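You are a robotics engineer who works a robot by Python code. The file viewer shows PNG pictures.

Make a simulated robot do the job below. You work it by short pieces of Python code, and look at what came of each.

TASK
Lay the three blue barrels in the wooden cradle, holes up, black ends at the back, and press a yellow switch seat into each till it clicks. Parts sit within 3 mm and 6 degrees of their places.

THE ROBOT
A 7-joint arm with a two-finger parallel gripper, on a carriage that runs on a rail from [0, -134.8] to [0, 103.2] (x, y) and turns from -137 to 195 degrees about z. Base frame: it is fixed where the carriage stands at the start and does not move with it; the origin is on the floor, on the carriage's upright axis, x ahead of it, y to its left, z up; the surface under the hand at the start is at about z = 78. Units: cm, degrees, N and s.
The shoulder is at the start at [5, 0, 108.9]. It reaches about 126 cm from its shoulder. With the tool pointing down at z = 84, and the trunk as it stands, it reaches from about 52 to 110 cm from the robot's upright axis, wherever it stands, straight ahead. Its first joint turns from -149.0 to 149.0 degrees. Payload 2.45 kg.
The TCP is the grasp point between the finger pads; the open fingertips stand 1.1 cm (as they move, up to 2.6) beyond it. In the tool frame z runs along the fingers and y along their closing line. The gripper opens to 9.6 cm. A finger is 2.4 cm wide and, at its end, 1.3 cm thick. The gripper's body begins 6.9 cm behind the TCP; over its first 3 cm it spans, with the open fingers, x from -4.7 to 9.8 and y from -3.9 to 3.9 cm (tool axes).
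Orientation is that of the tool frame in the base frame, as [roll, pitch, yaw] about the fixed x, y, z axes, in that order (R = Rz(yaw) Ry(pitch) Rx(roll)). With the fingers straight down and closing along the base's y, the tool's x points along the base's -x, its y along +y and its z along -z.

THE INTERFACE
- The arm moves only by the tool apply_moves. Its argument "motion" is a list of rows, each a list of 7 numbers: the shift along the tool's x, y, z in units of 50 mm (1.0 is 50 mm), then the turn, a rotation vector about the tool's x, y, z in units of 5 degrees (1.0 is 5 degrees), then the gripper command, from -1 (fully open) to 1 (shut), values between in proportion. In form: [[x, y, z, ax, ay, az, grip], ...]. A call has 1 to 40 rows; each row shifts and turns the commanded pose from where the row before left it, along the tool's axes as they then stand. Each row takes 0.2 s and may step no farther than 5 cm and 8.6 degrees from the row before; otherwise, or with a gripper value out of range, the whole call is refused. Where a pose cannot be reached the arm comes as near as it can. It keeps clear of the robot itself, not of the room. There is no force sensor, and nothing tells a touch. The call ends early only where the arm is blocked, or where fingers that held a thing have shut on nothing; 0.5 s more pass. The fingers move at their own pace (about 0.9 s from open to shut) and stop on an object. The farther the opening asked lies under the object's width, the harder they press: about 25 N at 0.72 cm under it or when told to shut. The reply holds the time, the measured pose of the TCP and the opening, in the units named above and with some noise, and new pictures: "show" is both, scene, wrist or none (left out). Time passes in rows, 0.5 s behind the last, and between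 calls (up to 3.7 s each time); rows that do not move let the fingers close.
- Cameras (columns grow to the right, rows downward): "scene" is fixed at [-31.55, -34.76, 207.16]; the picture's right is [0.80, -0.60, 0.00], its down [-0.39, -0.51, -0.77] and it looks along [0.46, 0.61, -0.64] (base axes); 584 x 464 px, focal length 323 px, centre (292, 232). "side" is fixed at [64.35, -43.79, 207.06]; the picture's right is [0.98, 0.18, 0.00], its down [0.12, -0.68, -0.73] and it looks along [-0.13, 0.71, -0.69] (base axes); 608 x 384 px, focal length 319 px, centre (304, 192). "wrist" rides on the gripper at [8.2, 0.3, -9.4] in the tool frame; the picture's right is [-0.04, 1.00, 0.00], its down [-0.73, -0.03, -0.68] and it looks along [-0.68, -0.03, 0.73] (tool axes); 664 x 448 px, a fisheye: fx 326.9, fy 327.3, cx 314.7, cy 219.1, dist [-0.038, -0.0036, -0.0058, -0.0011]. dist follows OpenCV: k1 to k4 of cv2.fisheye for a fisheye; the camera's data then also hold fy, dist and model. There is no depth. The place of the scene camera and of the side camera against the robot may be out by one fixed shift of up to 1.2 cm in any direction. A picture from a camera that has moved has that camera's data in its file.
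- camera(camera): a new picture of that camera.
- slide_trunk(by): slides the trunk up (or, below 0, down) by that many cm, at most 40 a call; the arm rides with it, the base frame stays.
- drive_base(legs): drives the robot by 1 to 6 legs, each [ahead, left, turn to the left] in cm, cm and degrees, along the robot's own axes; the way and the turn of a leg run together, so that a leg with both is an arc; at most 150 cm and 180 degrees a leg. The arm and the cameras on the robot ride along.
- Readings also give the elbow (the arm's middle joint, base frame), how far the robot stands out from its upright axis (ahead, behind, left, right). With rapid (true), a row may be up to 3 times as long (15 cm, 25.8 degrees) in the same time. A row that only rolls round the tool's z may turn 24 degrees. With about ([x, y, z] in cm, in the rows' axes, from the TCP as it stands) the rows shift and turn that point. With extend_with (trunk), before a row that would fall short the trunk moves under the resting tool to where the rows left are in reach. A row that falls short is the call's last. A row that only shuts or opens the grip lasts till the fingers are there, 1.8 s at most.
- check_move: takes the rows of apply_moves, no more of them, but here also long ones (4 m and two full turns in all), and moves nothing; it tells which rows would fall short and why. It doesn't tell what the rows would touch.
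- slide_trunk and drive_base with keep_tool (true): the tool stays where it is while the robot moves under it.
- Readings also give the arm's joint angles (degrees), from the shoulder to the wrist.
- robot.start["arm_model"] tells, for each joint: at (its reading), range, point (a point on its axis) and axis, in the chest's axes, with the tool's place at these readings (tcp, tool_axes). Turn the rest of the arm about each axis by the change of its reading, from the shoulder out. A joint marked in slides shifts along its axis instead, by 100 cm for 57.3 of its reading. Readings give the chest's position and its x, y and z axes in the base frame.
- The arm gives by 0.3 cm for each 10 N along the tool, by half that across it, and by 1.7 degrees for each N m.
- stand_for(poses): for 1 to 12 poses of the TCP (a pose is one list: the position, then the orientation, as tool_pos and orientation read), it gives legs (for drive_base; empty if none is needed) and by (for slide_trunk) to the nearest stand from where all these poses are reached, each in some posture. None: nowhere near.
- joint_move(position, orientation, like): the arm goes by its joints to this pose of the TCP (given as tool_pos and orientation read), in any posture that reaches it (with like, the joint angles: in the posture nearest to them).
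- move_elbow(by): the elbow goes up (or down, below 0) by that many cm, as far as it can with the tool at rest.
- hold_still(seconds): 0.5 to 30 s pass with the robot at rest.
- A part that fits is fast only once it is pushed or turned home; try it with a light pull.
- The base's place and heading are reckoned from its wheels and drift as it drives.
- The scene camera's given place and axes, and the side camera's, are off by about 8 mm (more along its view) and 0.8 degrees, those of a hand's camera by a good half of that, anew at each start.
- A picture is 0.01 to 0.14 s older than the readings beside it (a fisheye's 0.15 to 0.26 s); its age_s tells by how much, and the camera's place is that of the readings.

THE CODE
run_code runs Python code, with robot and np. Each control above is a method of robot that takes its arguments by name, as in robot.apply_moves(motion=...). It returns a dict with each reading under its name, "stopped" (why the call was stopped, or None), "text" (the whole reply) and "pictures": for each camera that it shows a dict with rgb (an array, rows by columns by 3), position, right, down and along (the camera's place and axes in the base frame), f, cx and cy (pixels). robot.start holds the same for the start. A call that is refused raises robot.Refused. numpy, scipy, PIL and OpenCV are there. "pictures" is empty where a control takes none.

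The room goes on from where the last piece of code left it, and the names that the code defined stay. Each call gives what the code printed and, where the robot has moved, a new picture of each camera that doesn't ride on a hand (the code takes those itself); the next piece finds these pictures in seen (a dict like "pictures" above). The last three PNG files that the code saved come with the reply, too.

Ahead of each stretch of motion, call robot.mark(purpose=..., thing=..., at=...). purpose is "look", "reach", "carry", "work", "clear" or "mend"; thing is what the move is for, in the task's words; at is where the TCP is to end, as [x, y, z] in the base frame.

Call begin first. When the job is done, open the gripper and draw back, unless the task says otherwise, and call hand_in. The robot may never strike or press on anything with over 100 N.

Request:
begin()

```text
The code runs in /workdir/runs/start0.
time: 0.0
tool_pos: [88.86, -21.04, 107.82]
orientation: [179.9, 0.0, 180.0]
finger_gap: 9.62
joint angles: [14.1, 103.4, 10.7, 13.8, 0.0, -103.4, -14.1]
elbow: [79.39, -18.32, 126.99]
trunk travel left (down, up): [-59.4, 11.6]
robot x, y, heading: [0.18, -0.14, 0.2]
stands out: [93.6, 21.8, 124.2, 155.8]
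chest position: [0.03, 0.01, 108.99]
chest axes: [[1.0, 0.0, 0.0], [0.0, 1.0, 0.0], [0.0, 0.0, 1.0]]
at 0 s; pictures: scene, side
```

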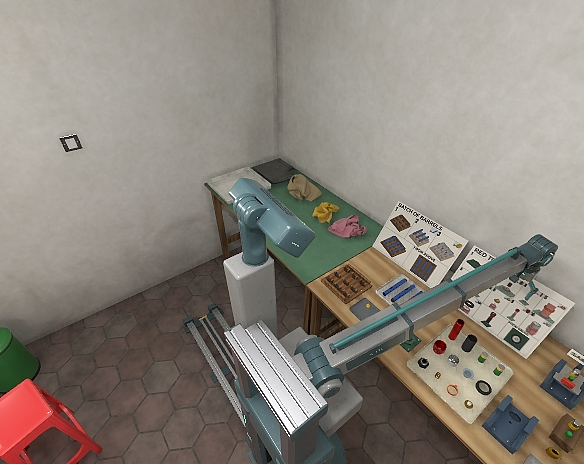

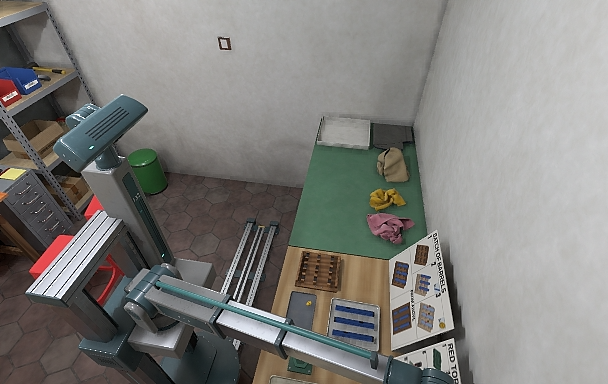

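```python
from PIL import Image
import cv2
s=robot.start
print({k:v for k,v in s.items() if k not in('pictures',)})
for k,p in s['pictures'].items(): print(k,{a:b for a,b in p.items() if a!='rgb'})
def crop(p,box,sc,name):
    im=Image.fromarray(p['rgb'] if isinstance(p,dict) else p).crop(box); im=im.resize((int(im.width*sc),int(im.height*sc)),Image.BICUBIC); im.save(name)
crop(s['pictures']['scene'],(310,190,490,360),6,'a.png')
crop(s['pictures']['side'],(270,220,470,384),6,'b.png')
w=robot.camera(camera='wrist'); print(w['text'])
crop(w['pictures']['wrist'],(0,0,664,448),2,'c.png')
```

```text
{'stopped': None, 'text': 'time: 0.0\ntool_pos: [88.86, -21.04, 107.82]\norientation: [179.9, 0.0, 180.0]\nfinger_gap: 9.62\njoint angles: [14.1, 103.4, 10.7, 13.8, 0.0, -103.4, -14.1]\nelbow: [79.39, -18.32, 126.99]\ntrunk travel left (down, up): [-59.4, 11.6]\nrobot x, y, heading: [0.18, -0.14, 0.2]\nstands out: [93.6, 21.8, 124.2, 155.8]\nchest position: [0.03, 0.01, 108.99]\nchest axes: [[1.0, 0.0, 0.0], [0.0, 1.0, 0.0], [0.0, 0.0, 1.0]]', 'time': 0.0, 'tool_pos': [88.86, -21.04, 107.82], 'orientation': [179.9, 0.0, 180.0], 'finger_gap': 9.62, 'joint angles': [14.1, 103.4, 10.7, 13.8, 0.0, -103.4, -14.1], 'elbow': [79.39, -18.32, 126.99], 'trunk travel left (down, up)': [-59.4, 11.6], 'robot x, y, heading': [0.18, -0.14, 0.2], 'stands out': [93.6, 21.8, 124.2, 155.8], 'chest position': [0.03, 0.01, 108.99], 'chest axes': [[1.0, 0.0, 0.0], [0.0, 1.0, 0.0], [0.0, 0.0, 1.0]], 'arm_model': {'at': [14.09, 103.4, 10.73, 13.85, 0.0, -103.41, -14.09], 'range': [[-147.0, 147.0], [38.0, 138.0], [0.0, 17.0], [0.0, 17.0], [-164.0, 164.0], [-115.0, 115.0], [-172.0, 172.0]], 'point': [[5.0, 0.0, -13.0], [5.0, 0.0, 0.0], [54.74, -12.49, 12.22], [79.44, -18.69, 18.29], [79.44, -18.69, 18.29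], [88.87, -21.06, 20.61], [88.87, -21.06, 14.11]], 'axis': [[0.0, 0.0, -1.0], [-0.2435, -0.9699, 0.0], [0.9435, -0.2369, 0.2318], [0.9435, -0.2369, 0.2318], [0.9435, -0.2369, 0.2318], [-0.2435, -0.9699, 0.0], [0.0, 0.0, -1.0]], 'slides': [False, False, True, True, False, False, False], 'tcp': [88.87, -21.06, -1.05], 'tool_axes': [[-1.0, 0.0001, 0.0], [0.0001, 1.0, 0.0], [0.0, 0.0, -1.0]]}}
scene {'position': array([-31.55, -34.76, 207.16]), 'right': array([ 0.8003, -0.5995,  0.    ]), 'down': array([-0.3856, -0.5148, -0.7657]), 'along': array([ 0.4591,  0.6128, -0.6432]), 'f': 323.3, 'cx': 292.0, 'cy': 232.0, 'age_s': 0.103}
wrist {'position': array([ 80.74, -20.62, 117.29]), 'right': array([3.920e-02, 9.992e-01, 8.000e-04]), 'down': array([ 0.7324, -0.0293,  0.6803]), 'along': array([ 0.6797, -0.0261, -0.733 ]), 'f': 326.9, 'cx': 314.7, 'cy': 219.1, 'fy': 327.3, 'dist': array([-0.038 , -0.0036, -0.0058, -0.0011]), 'model': 'fisheye', 'age_s': 0.217}
side {'position': array([ 64.35, -43.79, 207.06]), 'right': array([0.9844, 0.1761, 0.    ]), 'down': array([ 0.1211, -0.677 , -0.7259]), 'along': array([-0.1278,  0.7146, -0.6878]), 'f': 319.4, 'cx': 304.0, 'cy': 192.0, 'age_s': 0.097}
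taken
at 0 s; pictures: a.png, b.png, c.png
```

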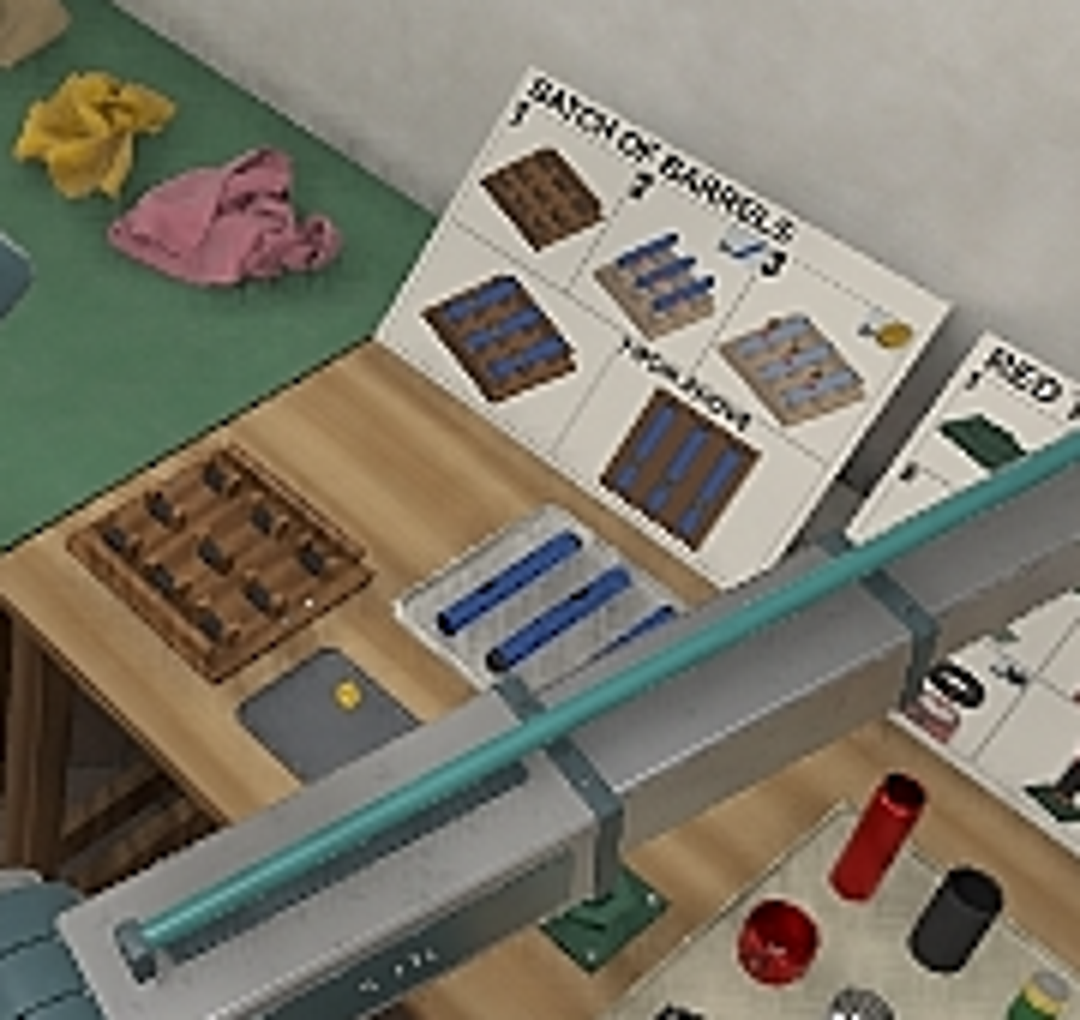

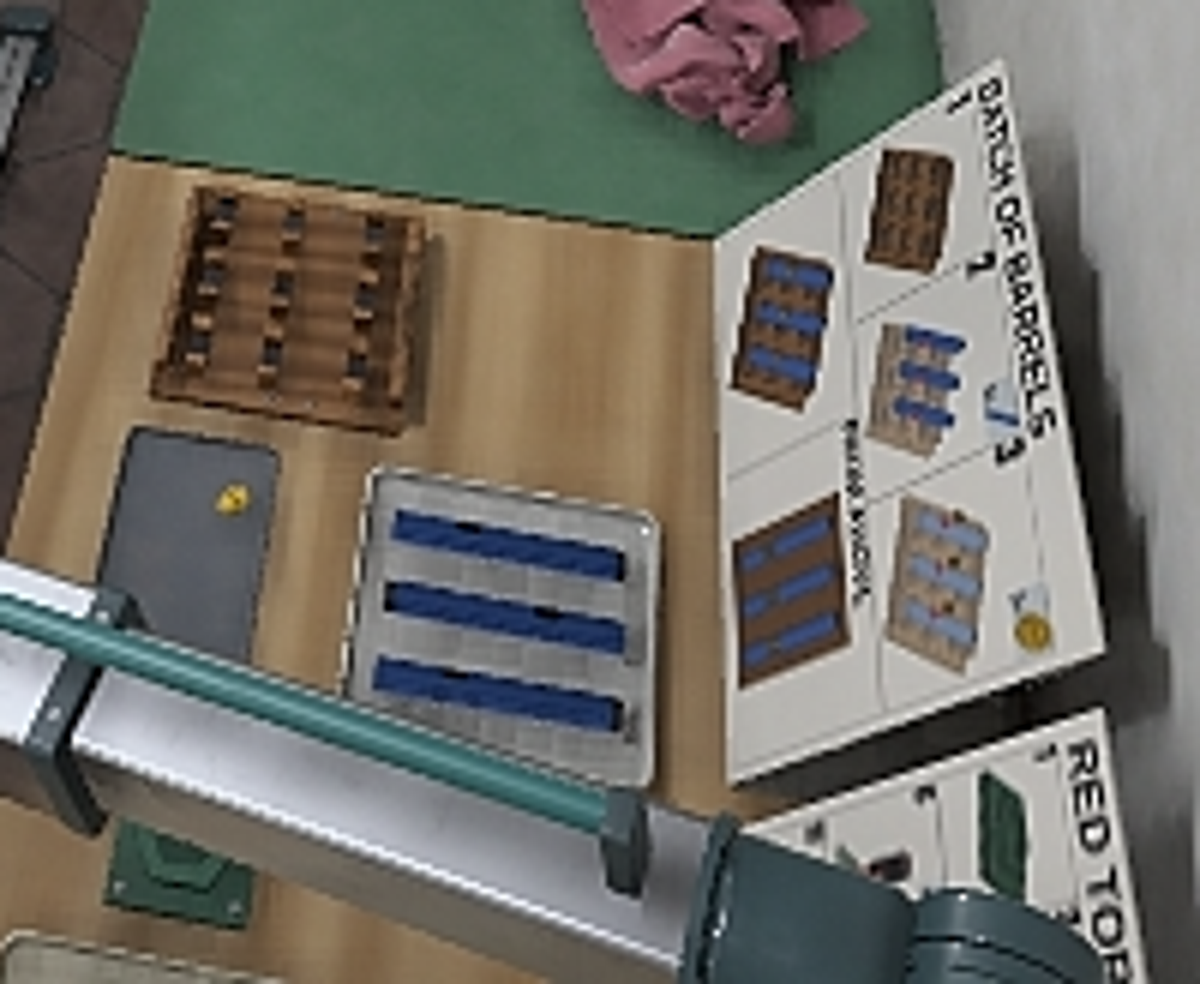

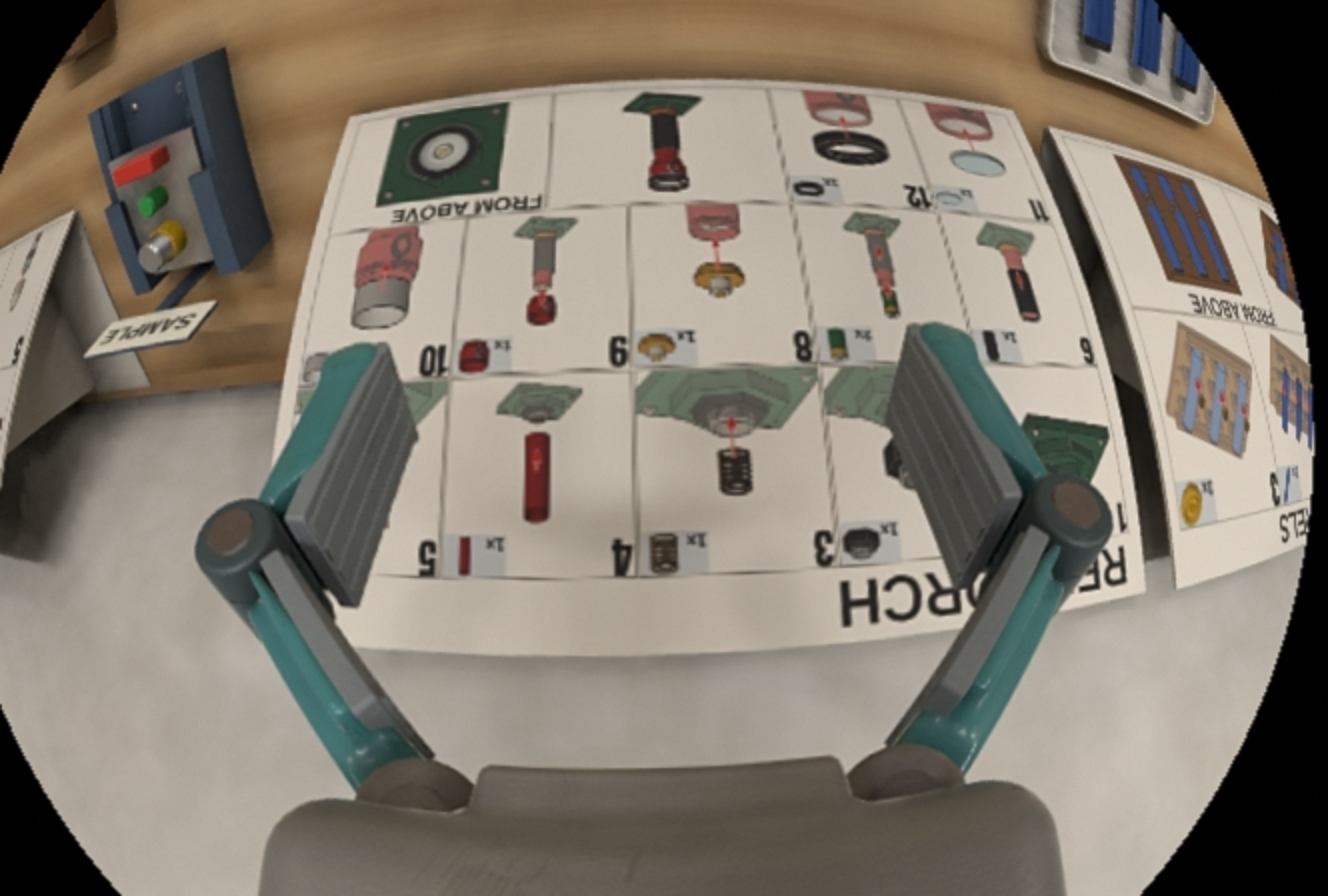

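```python
from scipy.spatial.transform import Rotation as Rot
def ray(p,u,v):
    if p.get('model')=='fisheye':
        K=np.array([[p['f'],0,p['cx']],[0,p['fy'],p['cy']],[0,0,1]])
        x,y=cv2.fisheye.undistortPoints(np.array([[[u,v]]],float),K,np.array(p['dist'],float))[0,0]
    else:
        x=(u-p['cx'])/p['f']; y=(v-p['cy'])/p['f']
    d=np.array(p['along'])+x*np.array(p['right'])+y*np.array(p['down'])
    return np.array(p['position'],float),d/np.linalg.norm(d)
def onz(p,u,v,z):
    o,d=ray(p,u,v); return o+d*(z-o[2])/d[2]
def proj(p,X):
    X=np.atleast_2d(np.array(X,float))-p['position']
    c=np.stack([X@p['right'],X@p['down'],X@p['along']],1)
    if p.get('model')=='fisheye':
        r=np.hypot(c[:,0],c[:,1]); th=np.arctan2(r,c[:,2]); k=p['dist']
        td=th*(1+k[0]*th**2+k[1]*th**4+k[2]*th**6+k[3]*th**8)
        return np.stack([p['cx']+p['f']*td*c[:,0]/np.maximum(r,1e-9),p['cy']+p['fy']*td*c[:,1]/np.maximum(r,1e-9)],1)
    return np.stack([p['cx']+p['f']*c[:,0]/c[:,2],p['cy']+p['f']*c[:,1]/c[:,2]],1)
def tri(*rs):
    A=np.zeros((3,3));b=np.zeros(3)
    for o,d in rs:
        M=np.eye(3)-np.outer(d,d);A+=M;b+=M@o
    X=np.linalg.solve(A,b)
    return X,[round(float(np.linalg.norm(np.cross(X-o,d))),3) for o,d in rs]
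def avg(cam,n=6):
    ps=[robot.camera(camera=cam)['pictures'][cam] for i in range(n)]
    p=dict(ps[-1]); p['rgb']=np.clip(np.mean([q['rgb'].astype(float) for q in ps],0)+.5,0,255).astype(np.uint8)
    for k in('position','right','down','along'): p[k]=np.mean([q[k] for q in ps],0)
    return p
def ortho(p,x0,x1,y0,y1,z,ppc,name=None,grid=0):
    # picture: up = +x, left = +y
    xs=np.arange(x1,x0,-1/ppc); ys=np.arange(y1,y0,-1/ppc)
    X,Y=np.meshgrid(xs,ys,indexing='ij')
    uv=proj(p,np.stack([X.ravel(),Y.ravel(),np.full(X.size,z)],1)).astype(np.float32)
    im=cv2.remap(p['rgb'],uv[:,0].reshape(X.shape),uv[:,1].reshape(X.shape),cv2.INTER_CUBIC)
    if grid:
        for x in np.arange(np.ceil(x0/grid)*grid,x1,grid):
            r=int(round((x1-x)*ppc)); cv2.putText(im,'%g'%x,(2,r+4),0,0.45,(0,255,0),1)
            for y in np.arange(np.ceil(y0/grid)*grid,y1,grid):
                cv2.circle(im,(int(round((y1-y)*ppc)),r),1,(0,255,0),-1)
        for y in np.arange(np.ceil(y0/grid)*grid,y1,grid):
            cv2.putText(im,'%g'%y,(int((y1-y)*ppc)-8,12),0,0.45,(0,255,0),1)
    if name: Image.fromarray(im).save(name)
    return im
np.set_printoptions(precision=2,suppress=True,linewidth=150)
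sc0=avg('scene');sd0=avg('side');w0=avg('wrist')
a=ortho(sc0,45,100,-10,42,79,18,'a.png',5); b=ortho(sd0,45,100,-10,42,79,18,'b.png',5)
S=lambda u,v:ray(sc0,310+u/6-.5,190+v/6-.5); D=lambda u,v:ray(sd0,270+u/6-.5,220+v/6-.5)
print('seat',tri(S(347,695),D(232,498)))
print('cr corner',tri(S(217,680),D(152,397)),tri(S(372,577),D(402,435)))
print('table',tri(S(372,340),D(716,240)))
print('bar',tri(S(495,660),D(388,595)),tri(S(625,578),D(625,637)))
print(robot.camera(camera='side')['text'])
```

```text
seat (array([54.55, 20.48, 81.33]), [0.324, 0.324])
cr corner (array([47.47, 27.67, 80.94]), [0.085, 0.085]) (array([65.75, 27.87, 80.66]), [0.214, 0.214])
table (array([88.19, 48.55, 80.66]), [0.455, 0.455])
bar (array([66.02, 15.25, 82.12]), [0.193, 0.193]) (array([81.59, 14.72, 82.2 ]), [0.569, 0.569])
taken
at 0 s; pictures: a.png, b.png
```

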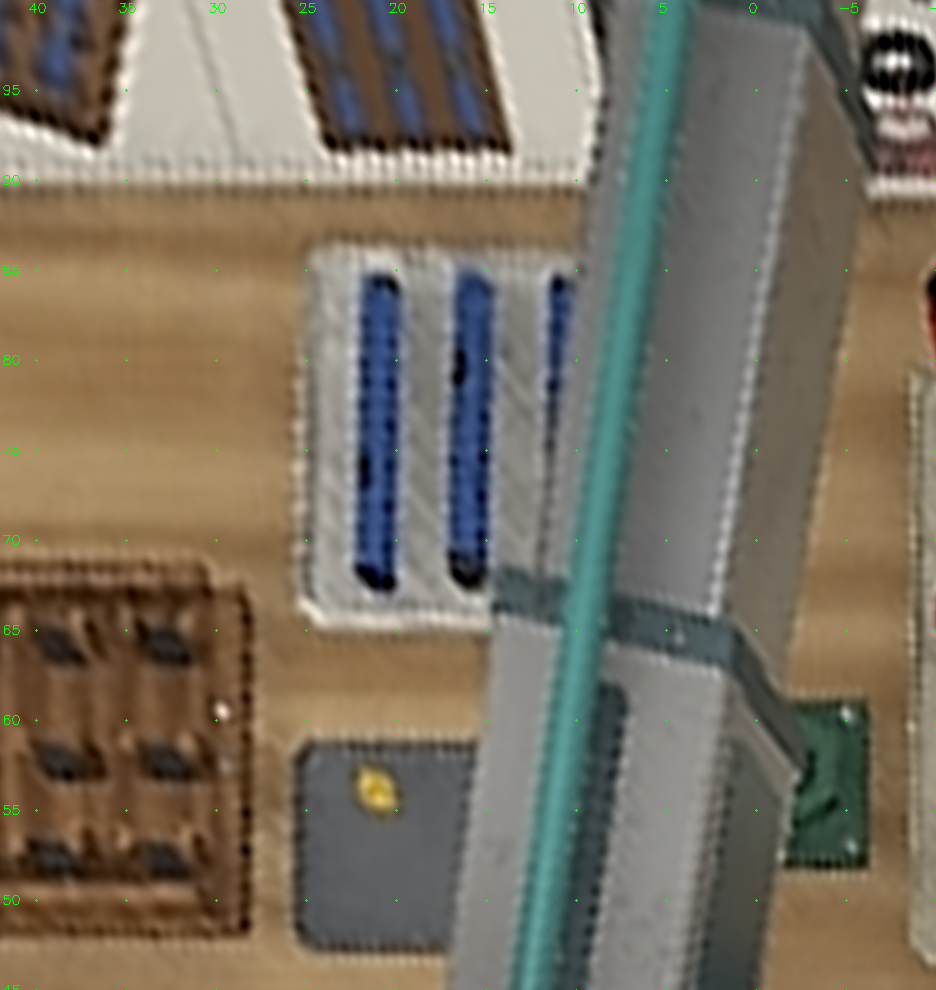

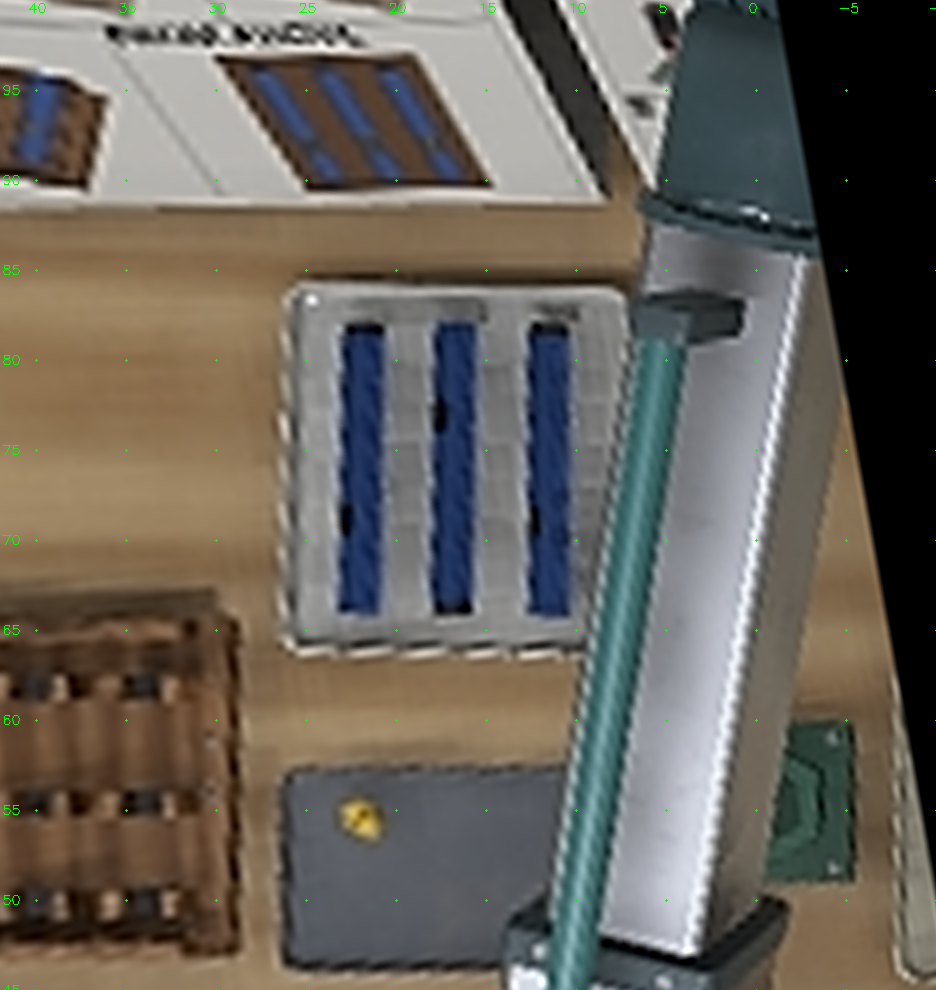

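```python
from scipy.spatial.transform import Slerp
def RY(yaw=180,pitch=0,roll=180): return Rot.from_euler('xyz',[roll,pitch,yaw],degrees=True)
def g_of(w): return float(np.clip(1-w/4.8,-1,1))
cur={'p':np.array([88.87,-21.06,107.85]),'R':RY(),'g':-1.0}
log=[]
def mkrows(poses):
    p,R=cur['p'].copy(),cur['R']; rows=[]
    for q,Q,g in poses:
        rows.append([*map(float,R.inv().apply(q-p)/5),*map(float,np.degrees((R.inv()*Q).as_rotvec())/5),float(g)]); p,R=q,Q
    return rows
def plan(pts,R=None,g=None,v=3.0,w=7.0,rv=None,rspan=(0,1),gspan=(0,1),smooth=2,nmin=2):
    P=[cur['p'].copy()]+[np.array(q,float) for q in pts]
    for it in range(smooth if len(P)>2 else 0):
        N=[P[0]]
        for i in range(1,len(P)-1):
            a,b=P[i-1]-P[i],P[i+1]-P[i]; r=0.3*min(np.linalg.norm(a),np.linalg.norm(b))
            N+= [P[i]+a/np.linalg.norm(a)*r,P[i]+b/np.linalg.norm(b)*r]
        P=N+[P[-1]]
    P=np.array(P); L=np.r_[0,np.cumsum(np.linalg.norm(np.diff(P,axis=0),axis=1))]
    R0=cur['R']
    if rv is None: rv=((R if R is not None else R0)*R0.inv()).as_rotvec()
    g0=cur['g']; g=g0 if g is None else g
    n=int(max(nmin,np.ceil(max(L[-1]/v,np.degrees(np.linalg.norm(rv))/w))+1))
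    sp=np.minimum(1,np.minimum(np.arange(n)+1,n-np.arange(n))/2); t=np.cumsum(sp)/sp.sum()
    f=lambda s,sp:float(np.clip((s-sp[0])/(sp[1]-sp[0]),0,1))
    return [(np.array([np.interp(s*L[-1],L,P[:,k]) for k in range(3)]),Rot.from_rotvec(rv*f(s,rspan))*R0,g0+(g-g0)*f(s,gspan)) for s in t]
def run(poses,**kw):
    r=robot.apply_moves(motion=mkrows(poses),**kw)
    cur.update(p=poses[-1][0].copy(),R=poses[-1][1],g=poses[-1][2]); log.append(r)
    print('cmd',cur['p'],cur['R'].as_euler('xyz',degrees=True),'| got',r['tool_pos'],r['orientation'],'gap',r['finger_gap'],'stopped',r['stopped'],'J',r['joint angles'],'t',r['time'])
    return r
def big(p,name='c.png',sc=2): crop(p,(0,0,p['rgb'].shape[1],p['rgb'].shape[0]),sc,name)
ps=plan([(70,9.5,99)],g=g_of(3.8),v=3.5)
print(robot.check_move(motion=mkrows(ps))['text'])
robot.mark(purpose='reach',thing='blue barrel',at=[75.5,10,82])
r=run(ps); print(r['text'])
w1=avg('wrist'); big(w1)
sd1=avg('side'); ortho(sd1,40,95,-5,50,80.5,18,'b.png',5);
```

```text
every row is in reach
cmd [70.   9.5 99. ] [180.   0. 180.] | got [69.99, 9.69, 99.02] [-179.8, 0.2, -179.9] gap 3.79 stopped None J [-8.4, 100.2, 4.5, 7.3, -0.2, -100.0, 8.4] t 3.0
time: 3.0
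tool_pos: [69.99, 9.69, 99.02]
orientation: [-179.8, 0.2, -179.9]
finger_gap: 3.79
joint angles: [-8.4, 100.2, 4.5, 7.3, -0.2, -100.0, 8.4]
elbow: [60.1, 8.18, 118.79]
joints allow a turn about the tool's z of: [160.0, -180.0]
trunk travel left (down, up): [-59.4, 11.6]
robot x, y, heading: [0.18, -0.14, 0.2]
stands out: [74.6, 21.9, 124.2, 155.8]
chest position: [0.03, 0.01, 108.99]
chest axes: [[1.0, 0.0, 0.0], [0.0, 1.0, 0.0], [0.0, 0.0, 1.0]]
at 3 s; pictures: scene, side, c.png, b.png
```

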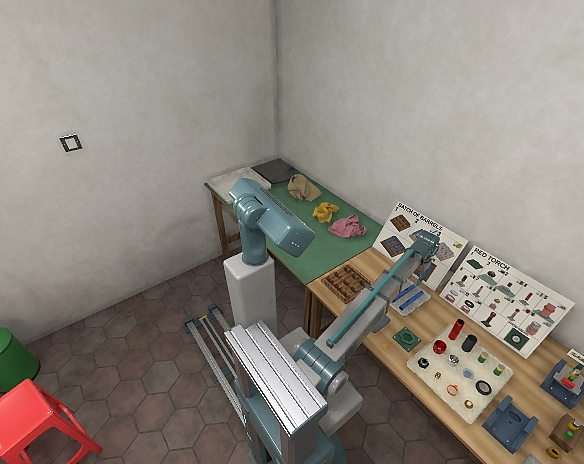

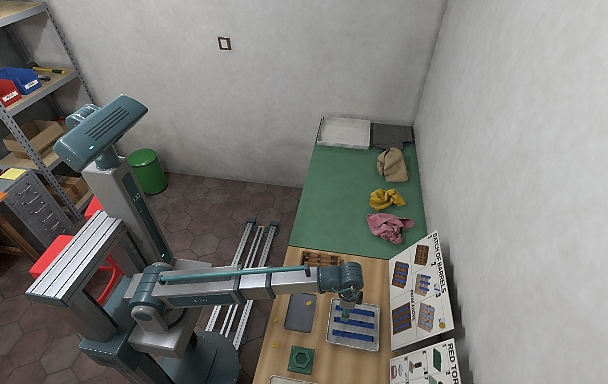

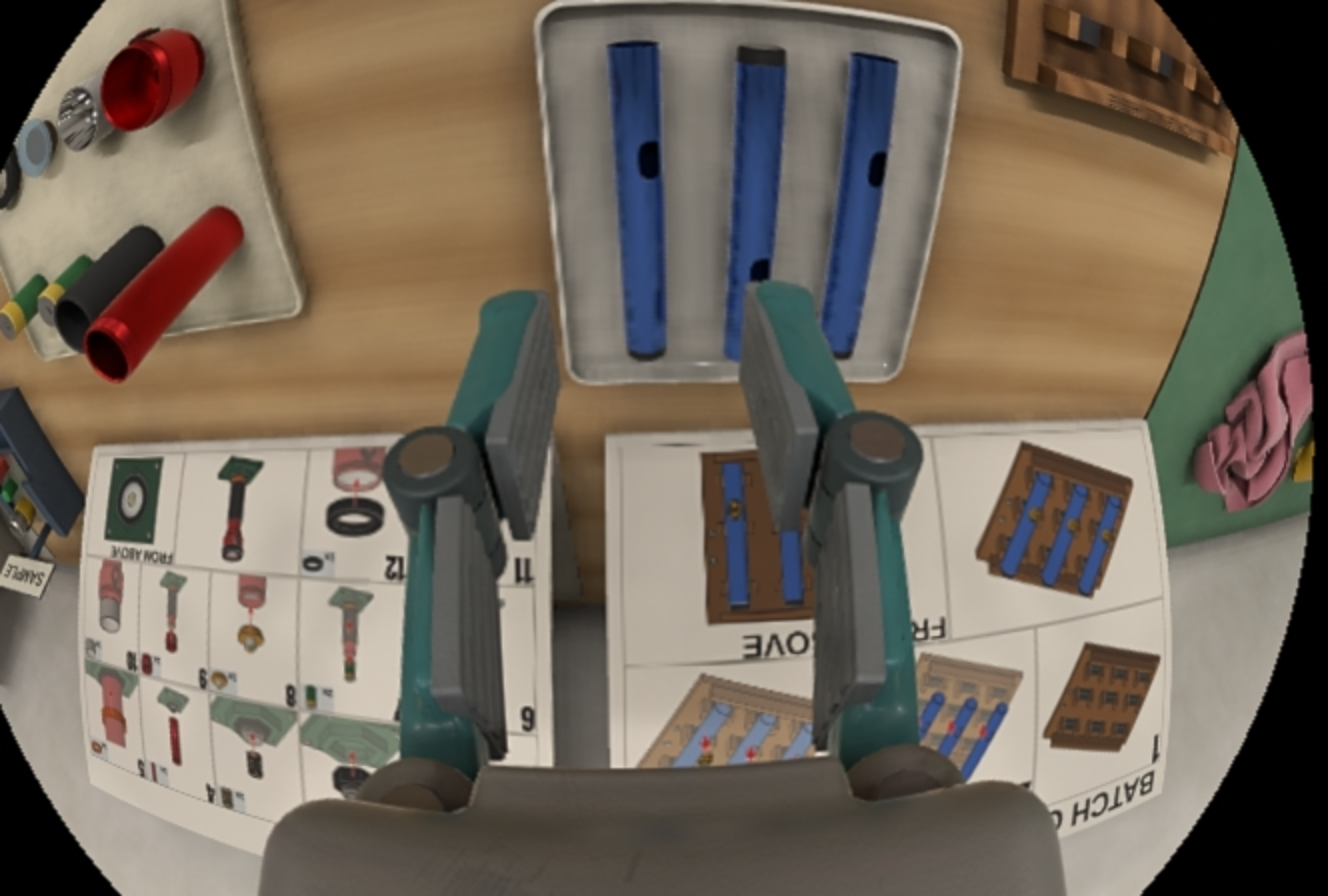

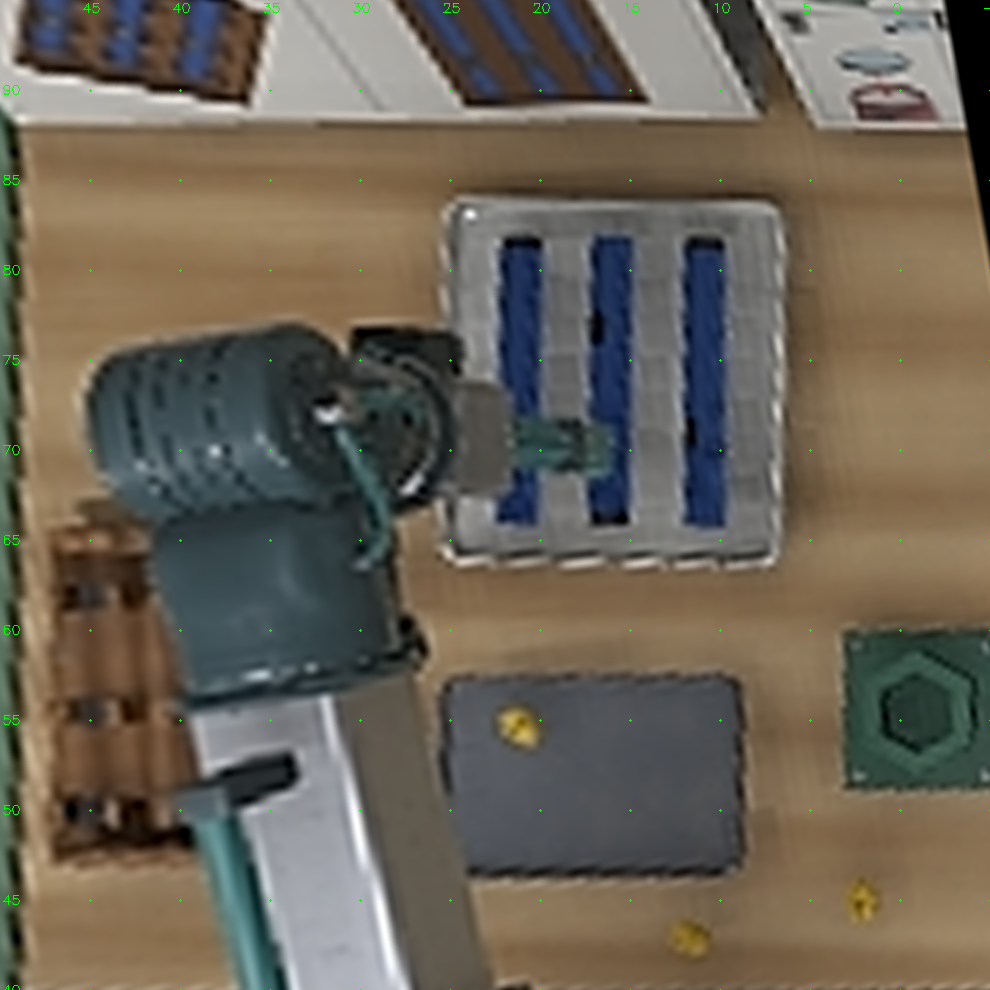

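```python
crop(w1,(270,0,490,200),5,'a.png')
crop(w0,(500,0,640,100),8,'b.png')
im=Image.fromarray(w1['rgb']).crop((300,205,600,400)).rotate(180).resize((1500,975),Image.BICUBIC); im.save('c.png')
print({a:b for a,b in w1.items() if a!='rgb'})
for i in range(3):
    q=robot.camera(camera='wrist'); print(q.keys(),q['pictures']['wrist']['position'],q['pictures']['wrist']['along']*100)
```

```text
{'position': array([ 61.66,   9.96, 108.46]), 'right': array([ 0.04,  1.  , -0.  ]), 'down': array([ 0.73, -0.03,  0.68]), 'along': array([ 0.68, -0.03, -0.73]), 'f': 326.9, 'cx': 314.7, 'cy': 219.1, 'fy': 327.3, 'dist': array([-0.04, -0.  , -0.01, -0.  ]), 'model': 'fisheye', 'age_s': 0.241}
dict_keys(['stopped', 'text', 'taken', 'pictures']) [ 61.66   9.96 108.46] [ 68.14  -2.85 -73.13]
dict_keys(['stopped', 'text', 'taken', 'pictures']) [ 61.66   9.96 108.46] [ 68.14  -2.85 -73.13]
dict_keys(['stopped', 'text', 'taken', 'pictures']) [ 61.66   9.96 108.46] [ 68.14  -2.85 -73.13]
at 3 s; pictures: a.png, b.png, c.png
```

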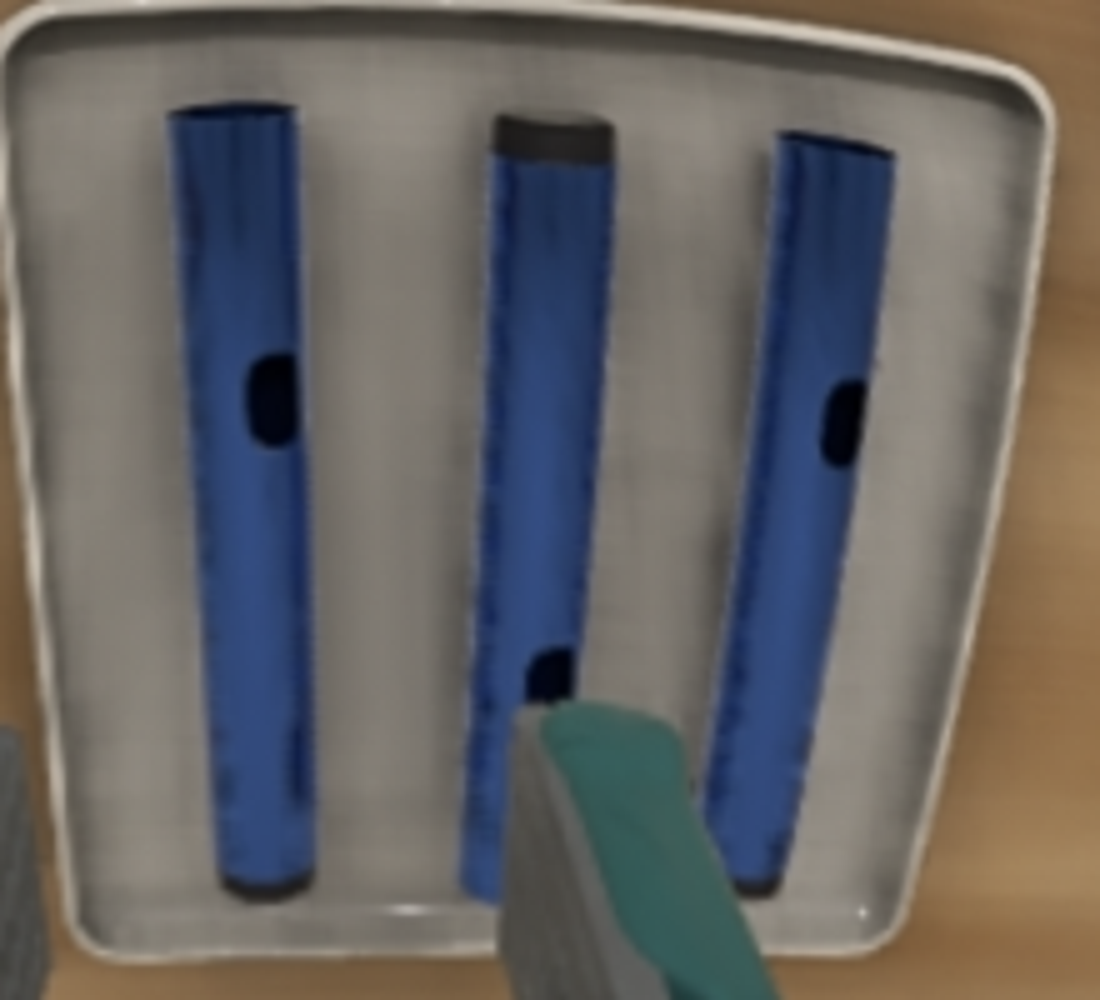

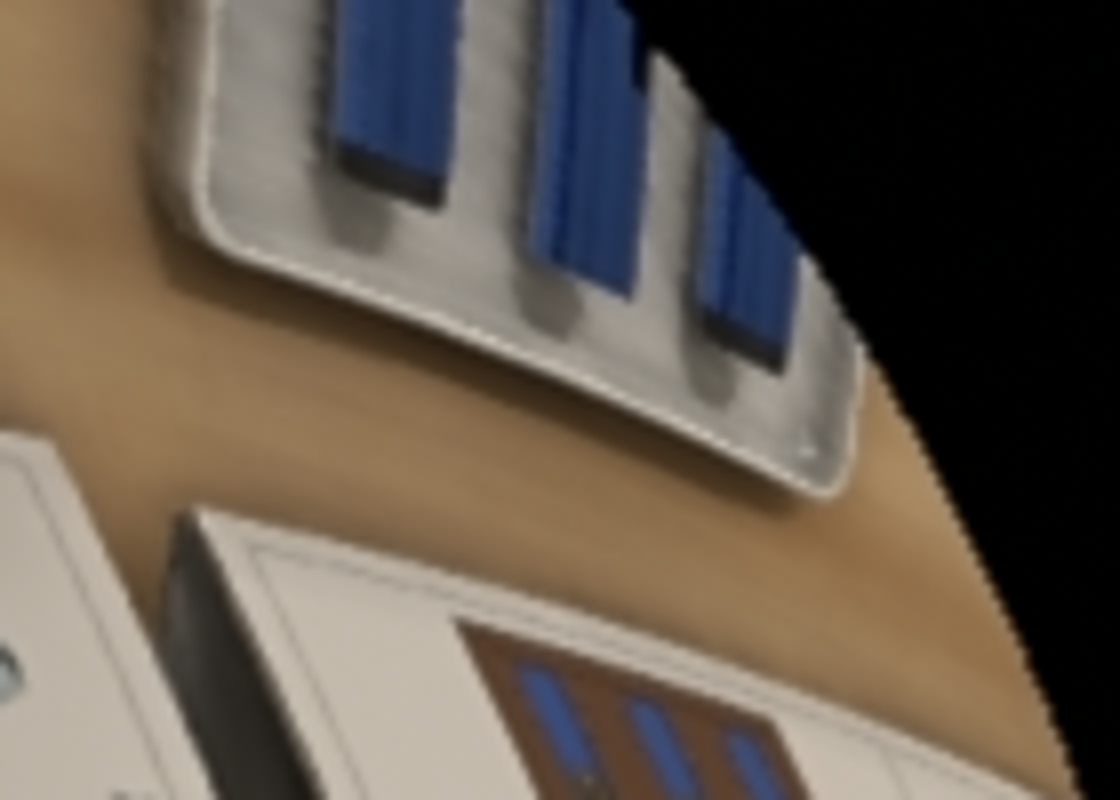

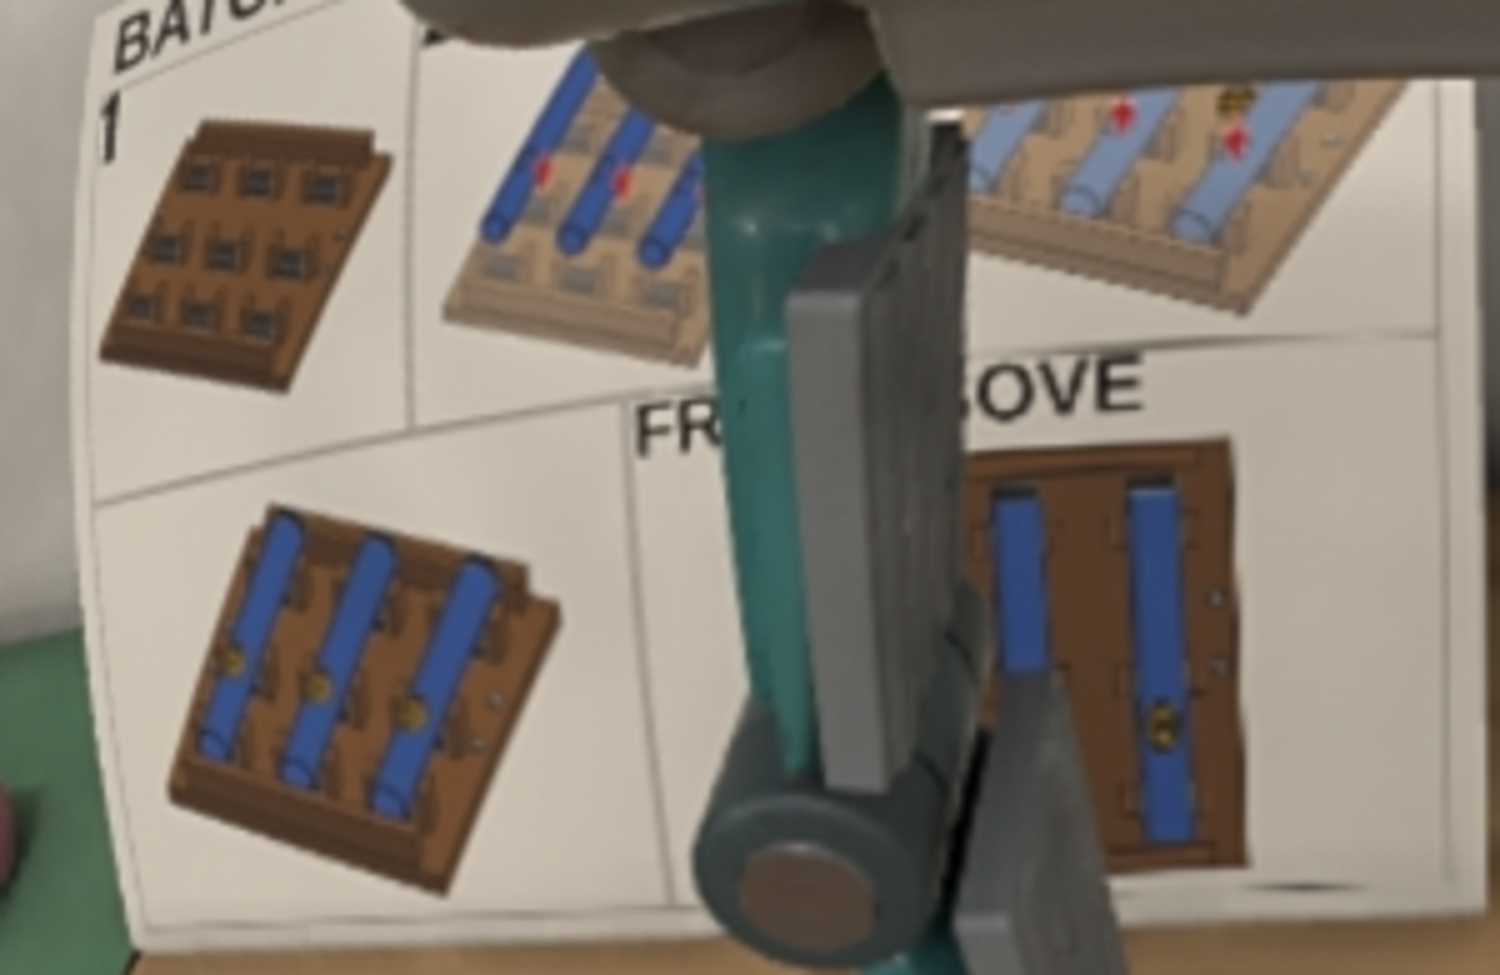

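```python
def R_(p,box,sc): return lambda u,v:ray(p,box[0]+u/sc-.5,box[1]+v/sc-.5)
A=R_(w1,(270,0),5);B=R_(w0,(500,0),8);A2=R_(w1,(0,0),2);B2=R_(w0,(0,0),2)
print('card corner',tri(A2(607,436),B(197,510)),tri(A2(552,436),B2(1012,110)),tri(A2(95,446),B2(349,117)))
print('tray corner',tri(A(880,945),B(830,495)),tri(A(85,948),B(215,243)))
from scipy.ndimage import map_coordinates
from scipy.optimize import least_squares
def blue(p):
    f=p['rgb'].astype(float); return f[...,2]-f[...,0]
def edges_row(p,v,uc,hw=22):
    # silhouette from red channel half-way crossing
    f=p['rgb'].astype(float); b=f[v,:,2]-f[v,:,0]; r=f[v,:,0]
    out=[]
    for sg in(-1,1):
        u=int(uc)
        while b[u]>0 and abs(u-uc)<hw*4: u+=sg
        us=u+sg*np.arange(-4,5); lo=r[us[:2]].mean(); hi=r[us[-2:]].mean(); m=(lo+hi)/2
        k=np.argmax(r[us]>m); k=max(k,1)
        out.append(us[k-1]+sg*(m-r[us[k-1]])/(r[us[k]]-r[us[k-1]]))
    return out
def fitcyl(p,pts,z):
    # pts: list of (u,v,side)
    rs=[ray(p,u,v) for u,v,s_ in pts]; sg=np.array([q[2] for q in pts])
    def res(x):
        c=np.array([74,x[0],z]); a=np.array([np.cos(x[1]),np.sin(x[1]),0])
        o=[]
        for (O,d),s_ in zip(rs,sg):
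            n=np.cross(a,d); n/=np.linalg.norm(n); o.append((O-c)@n-s_*x[2])
        return o
    f=least_squares(res,[15,0,1.1],loss='soft_l1',f_scale=0.02); return f.x,np.std(f.fun)
cy=[]
for (u0,u1,vs) in[(316,323,list(range(28,66,2))+list(range(95,170,2))),(381,372,range(38,125,2)),(437,419,list(range(36,72,2))+list(range(98,150,2)))]:
    pts=[]
    for v in vs:
        l,r_=edges_row(w1,v,u0+(u1-u0)*(v-25)/150); pts+=[(l,v,-1),(r_,v,1)]
    cy.append(pts)
    for z in(79.5,80.5,81.5):
        x,e=fitcyl(w1,pts,z); print(z,x[0].round(2),np.degrees(x[1]).round(2),x[2].round(3),e.round(3))
for z in(79.5,80.5,81.5):
    print([onz(w1,270+u/5-.5,v/5-.5,z) for u,v in[(168,114),(297,109),(220,880),(316,878)]])
```

```text
card corner (array([88.7 ,  7.38, 79.07]), [0.018, 0.018]) (array([88.14,  3.96, 79.32]), [0.199, 0.199]) (array([ 88.64, -38.58,  78.3 ]), [0.152, 0.152])
tray corner (array([83.68, 24.08, 80.22]), [0.056, 0.056]) (array([83.51,  6.01, 80.2 ]), [0.115, 0.115])
79.5 9.93 0.44 1.091 0.015
80.5 9.93 360.44 1.054 0.015
81.5 9.94 180.44 -1.016 0.014
79.5 15.37 -0.57 1.094 0.018
80.5 15.18 -0.57 1.056 0.018
81.5 14.98 -0.57 1.018 0.017
79.5 20.6 -720.65 1.09 0.038
80.5 20.23 -540.65 -1.053 0.036
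81.5 19.86 -720.65 1.015 0.035
[array([65.69,  8.76, 79.5 ]), array([65.68, 10.97, 79.5 ]), array([82.19,  8.96, 79.5 ]), array([82.21, 11.04, 79.5 ])]
[array([65.55,  8.8 , 80.5 ]), array([65.54, 10.93, 80.5 ]), array([81.48,  8.99, 80.5 ]), array([81.5, 11. , 80.5])]
[array([65.41,  8.85, 81.5 ]), array([65.4, 10.9, 81.5]), array([80.77,  9.03, 81.5 ]), array([80.79, 10.97, 81.5 ])]
at 3 s; pictures: none, as the robot has not moved
```

```python
def unwrap(p,c,a,Rr,s0,s1,ppc=60,ph=(-60,100)):
    a=np.array(a,float);a/=np.linalg.norm(a); l=np.cross([0,0,1],a);l/=np.linalg.norm(l); up=np.cross(a,l)
    ss=np.arange(s0,s1,1/ppc); phs=np.arange(np.radians(ph[0]),np.radians(ph[1]),1/ppc/Rr)
    Sg,Ph=np.meshgrid(ss,phs,indexing='ij')
    X=c+Sg[...,None]*a+Rr*(np.sin(Ph)[...,None]*l+np.cos(Ph)[...,None]*up)
    uv=proj(p,X.reshape(-1,3)).astype(np.float32)
    im=cv2.remap(p['rgb'],uv[:,0].reshape(Sg.shape),uv[:,1].reshape(Sg.shape),cv2.INTER_CUBIC)
    return im,ss,np.degrees(phs)
def ticks(im,ss,phs,gain=1.8):
    im=np.clip(im*gain,0,255).astype(np.uint8).copy()
    for d in range(-90,121,10):
        if phs[0]<=d<=phs[-1]:
            k=int(np.argmin(abs(phs-d))); cv2.line(im,(k,0),(k,8),(0,255,0),1)
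            if d%20==0: cv2.putText(im,str(d),(k-10,22),0,0.4,(0,255,0),1)
    for s_ in np.arange(np.ceil(ss[0]*2)/2,ss[-1],.5):
        k=int(np.argmin(abs(ss-s_))); cv2.putText(im,'-%g'%s_,(0,k+4),0,0.4,(0,255,0),1)
    return im
ims=[]
for (y,yaw,s0) in[(9.93,.44,-5),(15.22,-.57,0.5),(20.3,-.65,-5)]:
    ims.append(ticks(*unwrap(w1,np.array([74,y,80.3]),[np.cos(np.radians(yaw)),np.sin(np.radians(yaw)),0],1.06,s0,s0+4,140)))
Image.fromarray(np.hstack(ims)).save('a.png')
crop(sd1,(265,290,325,355),14,'b.png')
```

```text
at 3 s; pictures: a.png, b.png
```

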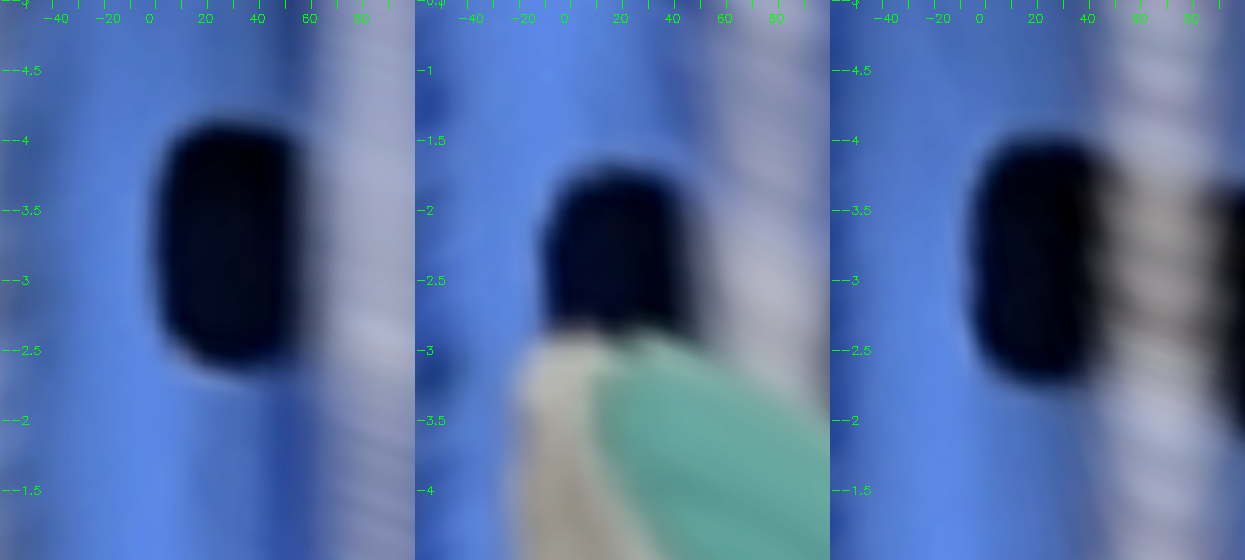

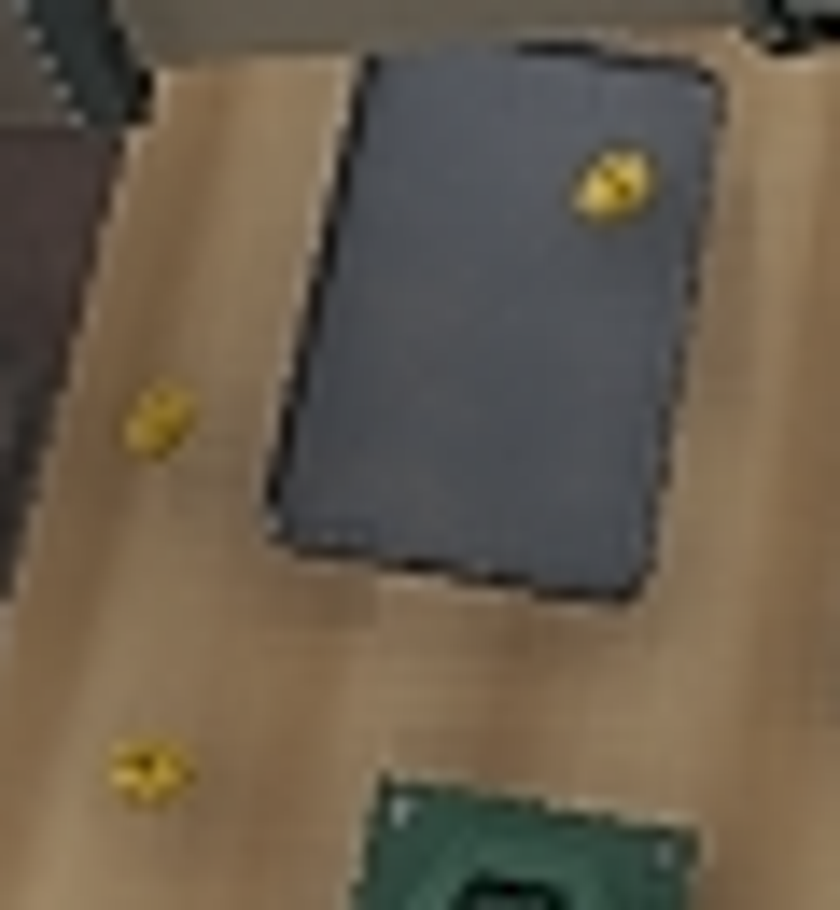

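```python
def Rof(r): return Rot.from_euler('xyz',r['orientation'],degrees=True)
def intool(p,r):
    Ri=Rof(r).inv(); q=dict(p); q['position']=Ri.apply(p['position']-np.array(r['tool_pos']))
    for k in('right','down','along'): q[k]=Ri.apply(p[k])
    return q
np.set_printoptions(precision=3)
t1=intool(w1,log[-1]); t0=intool(w0,robot.start)
for t in(t0,t1,intool(robot.start['pictures']['wrist'],robot.start)): print([t[k] for k in('position','right','down','along')])
crop(w1,(180,130,480,290),5,'a.png'); crop(w0,(90,150,570,320),3,'b.png')
```

```text
[array([ 8.12 ,  0.437, -9.469]), array([-0.039,  0.999,  0.001]), array([-0.732, -0.028, -0.68 ]), array([-0.68 , -0.027,  0.733])]
[array([ 8.297,  0.251, -9.47 ]), array([-0.042,  0.999, -0.002]), array([-0.733, -0.032, -0.679]), array([-0.679, -0.027,  0.734])]
[array([ 8.12 ,  0.437, -9.469]), array([-0.039,  0.999,  0.001]), array([-0.732, -0.028, -0.68 ]), array([-0.68 , -0.027,  0.733])]
at 3 s; pictures: a.png, b.png
```

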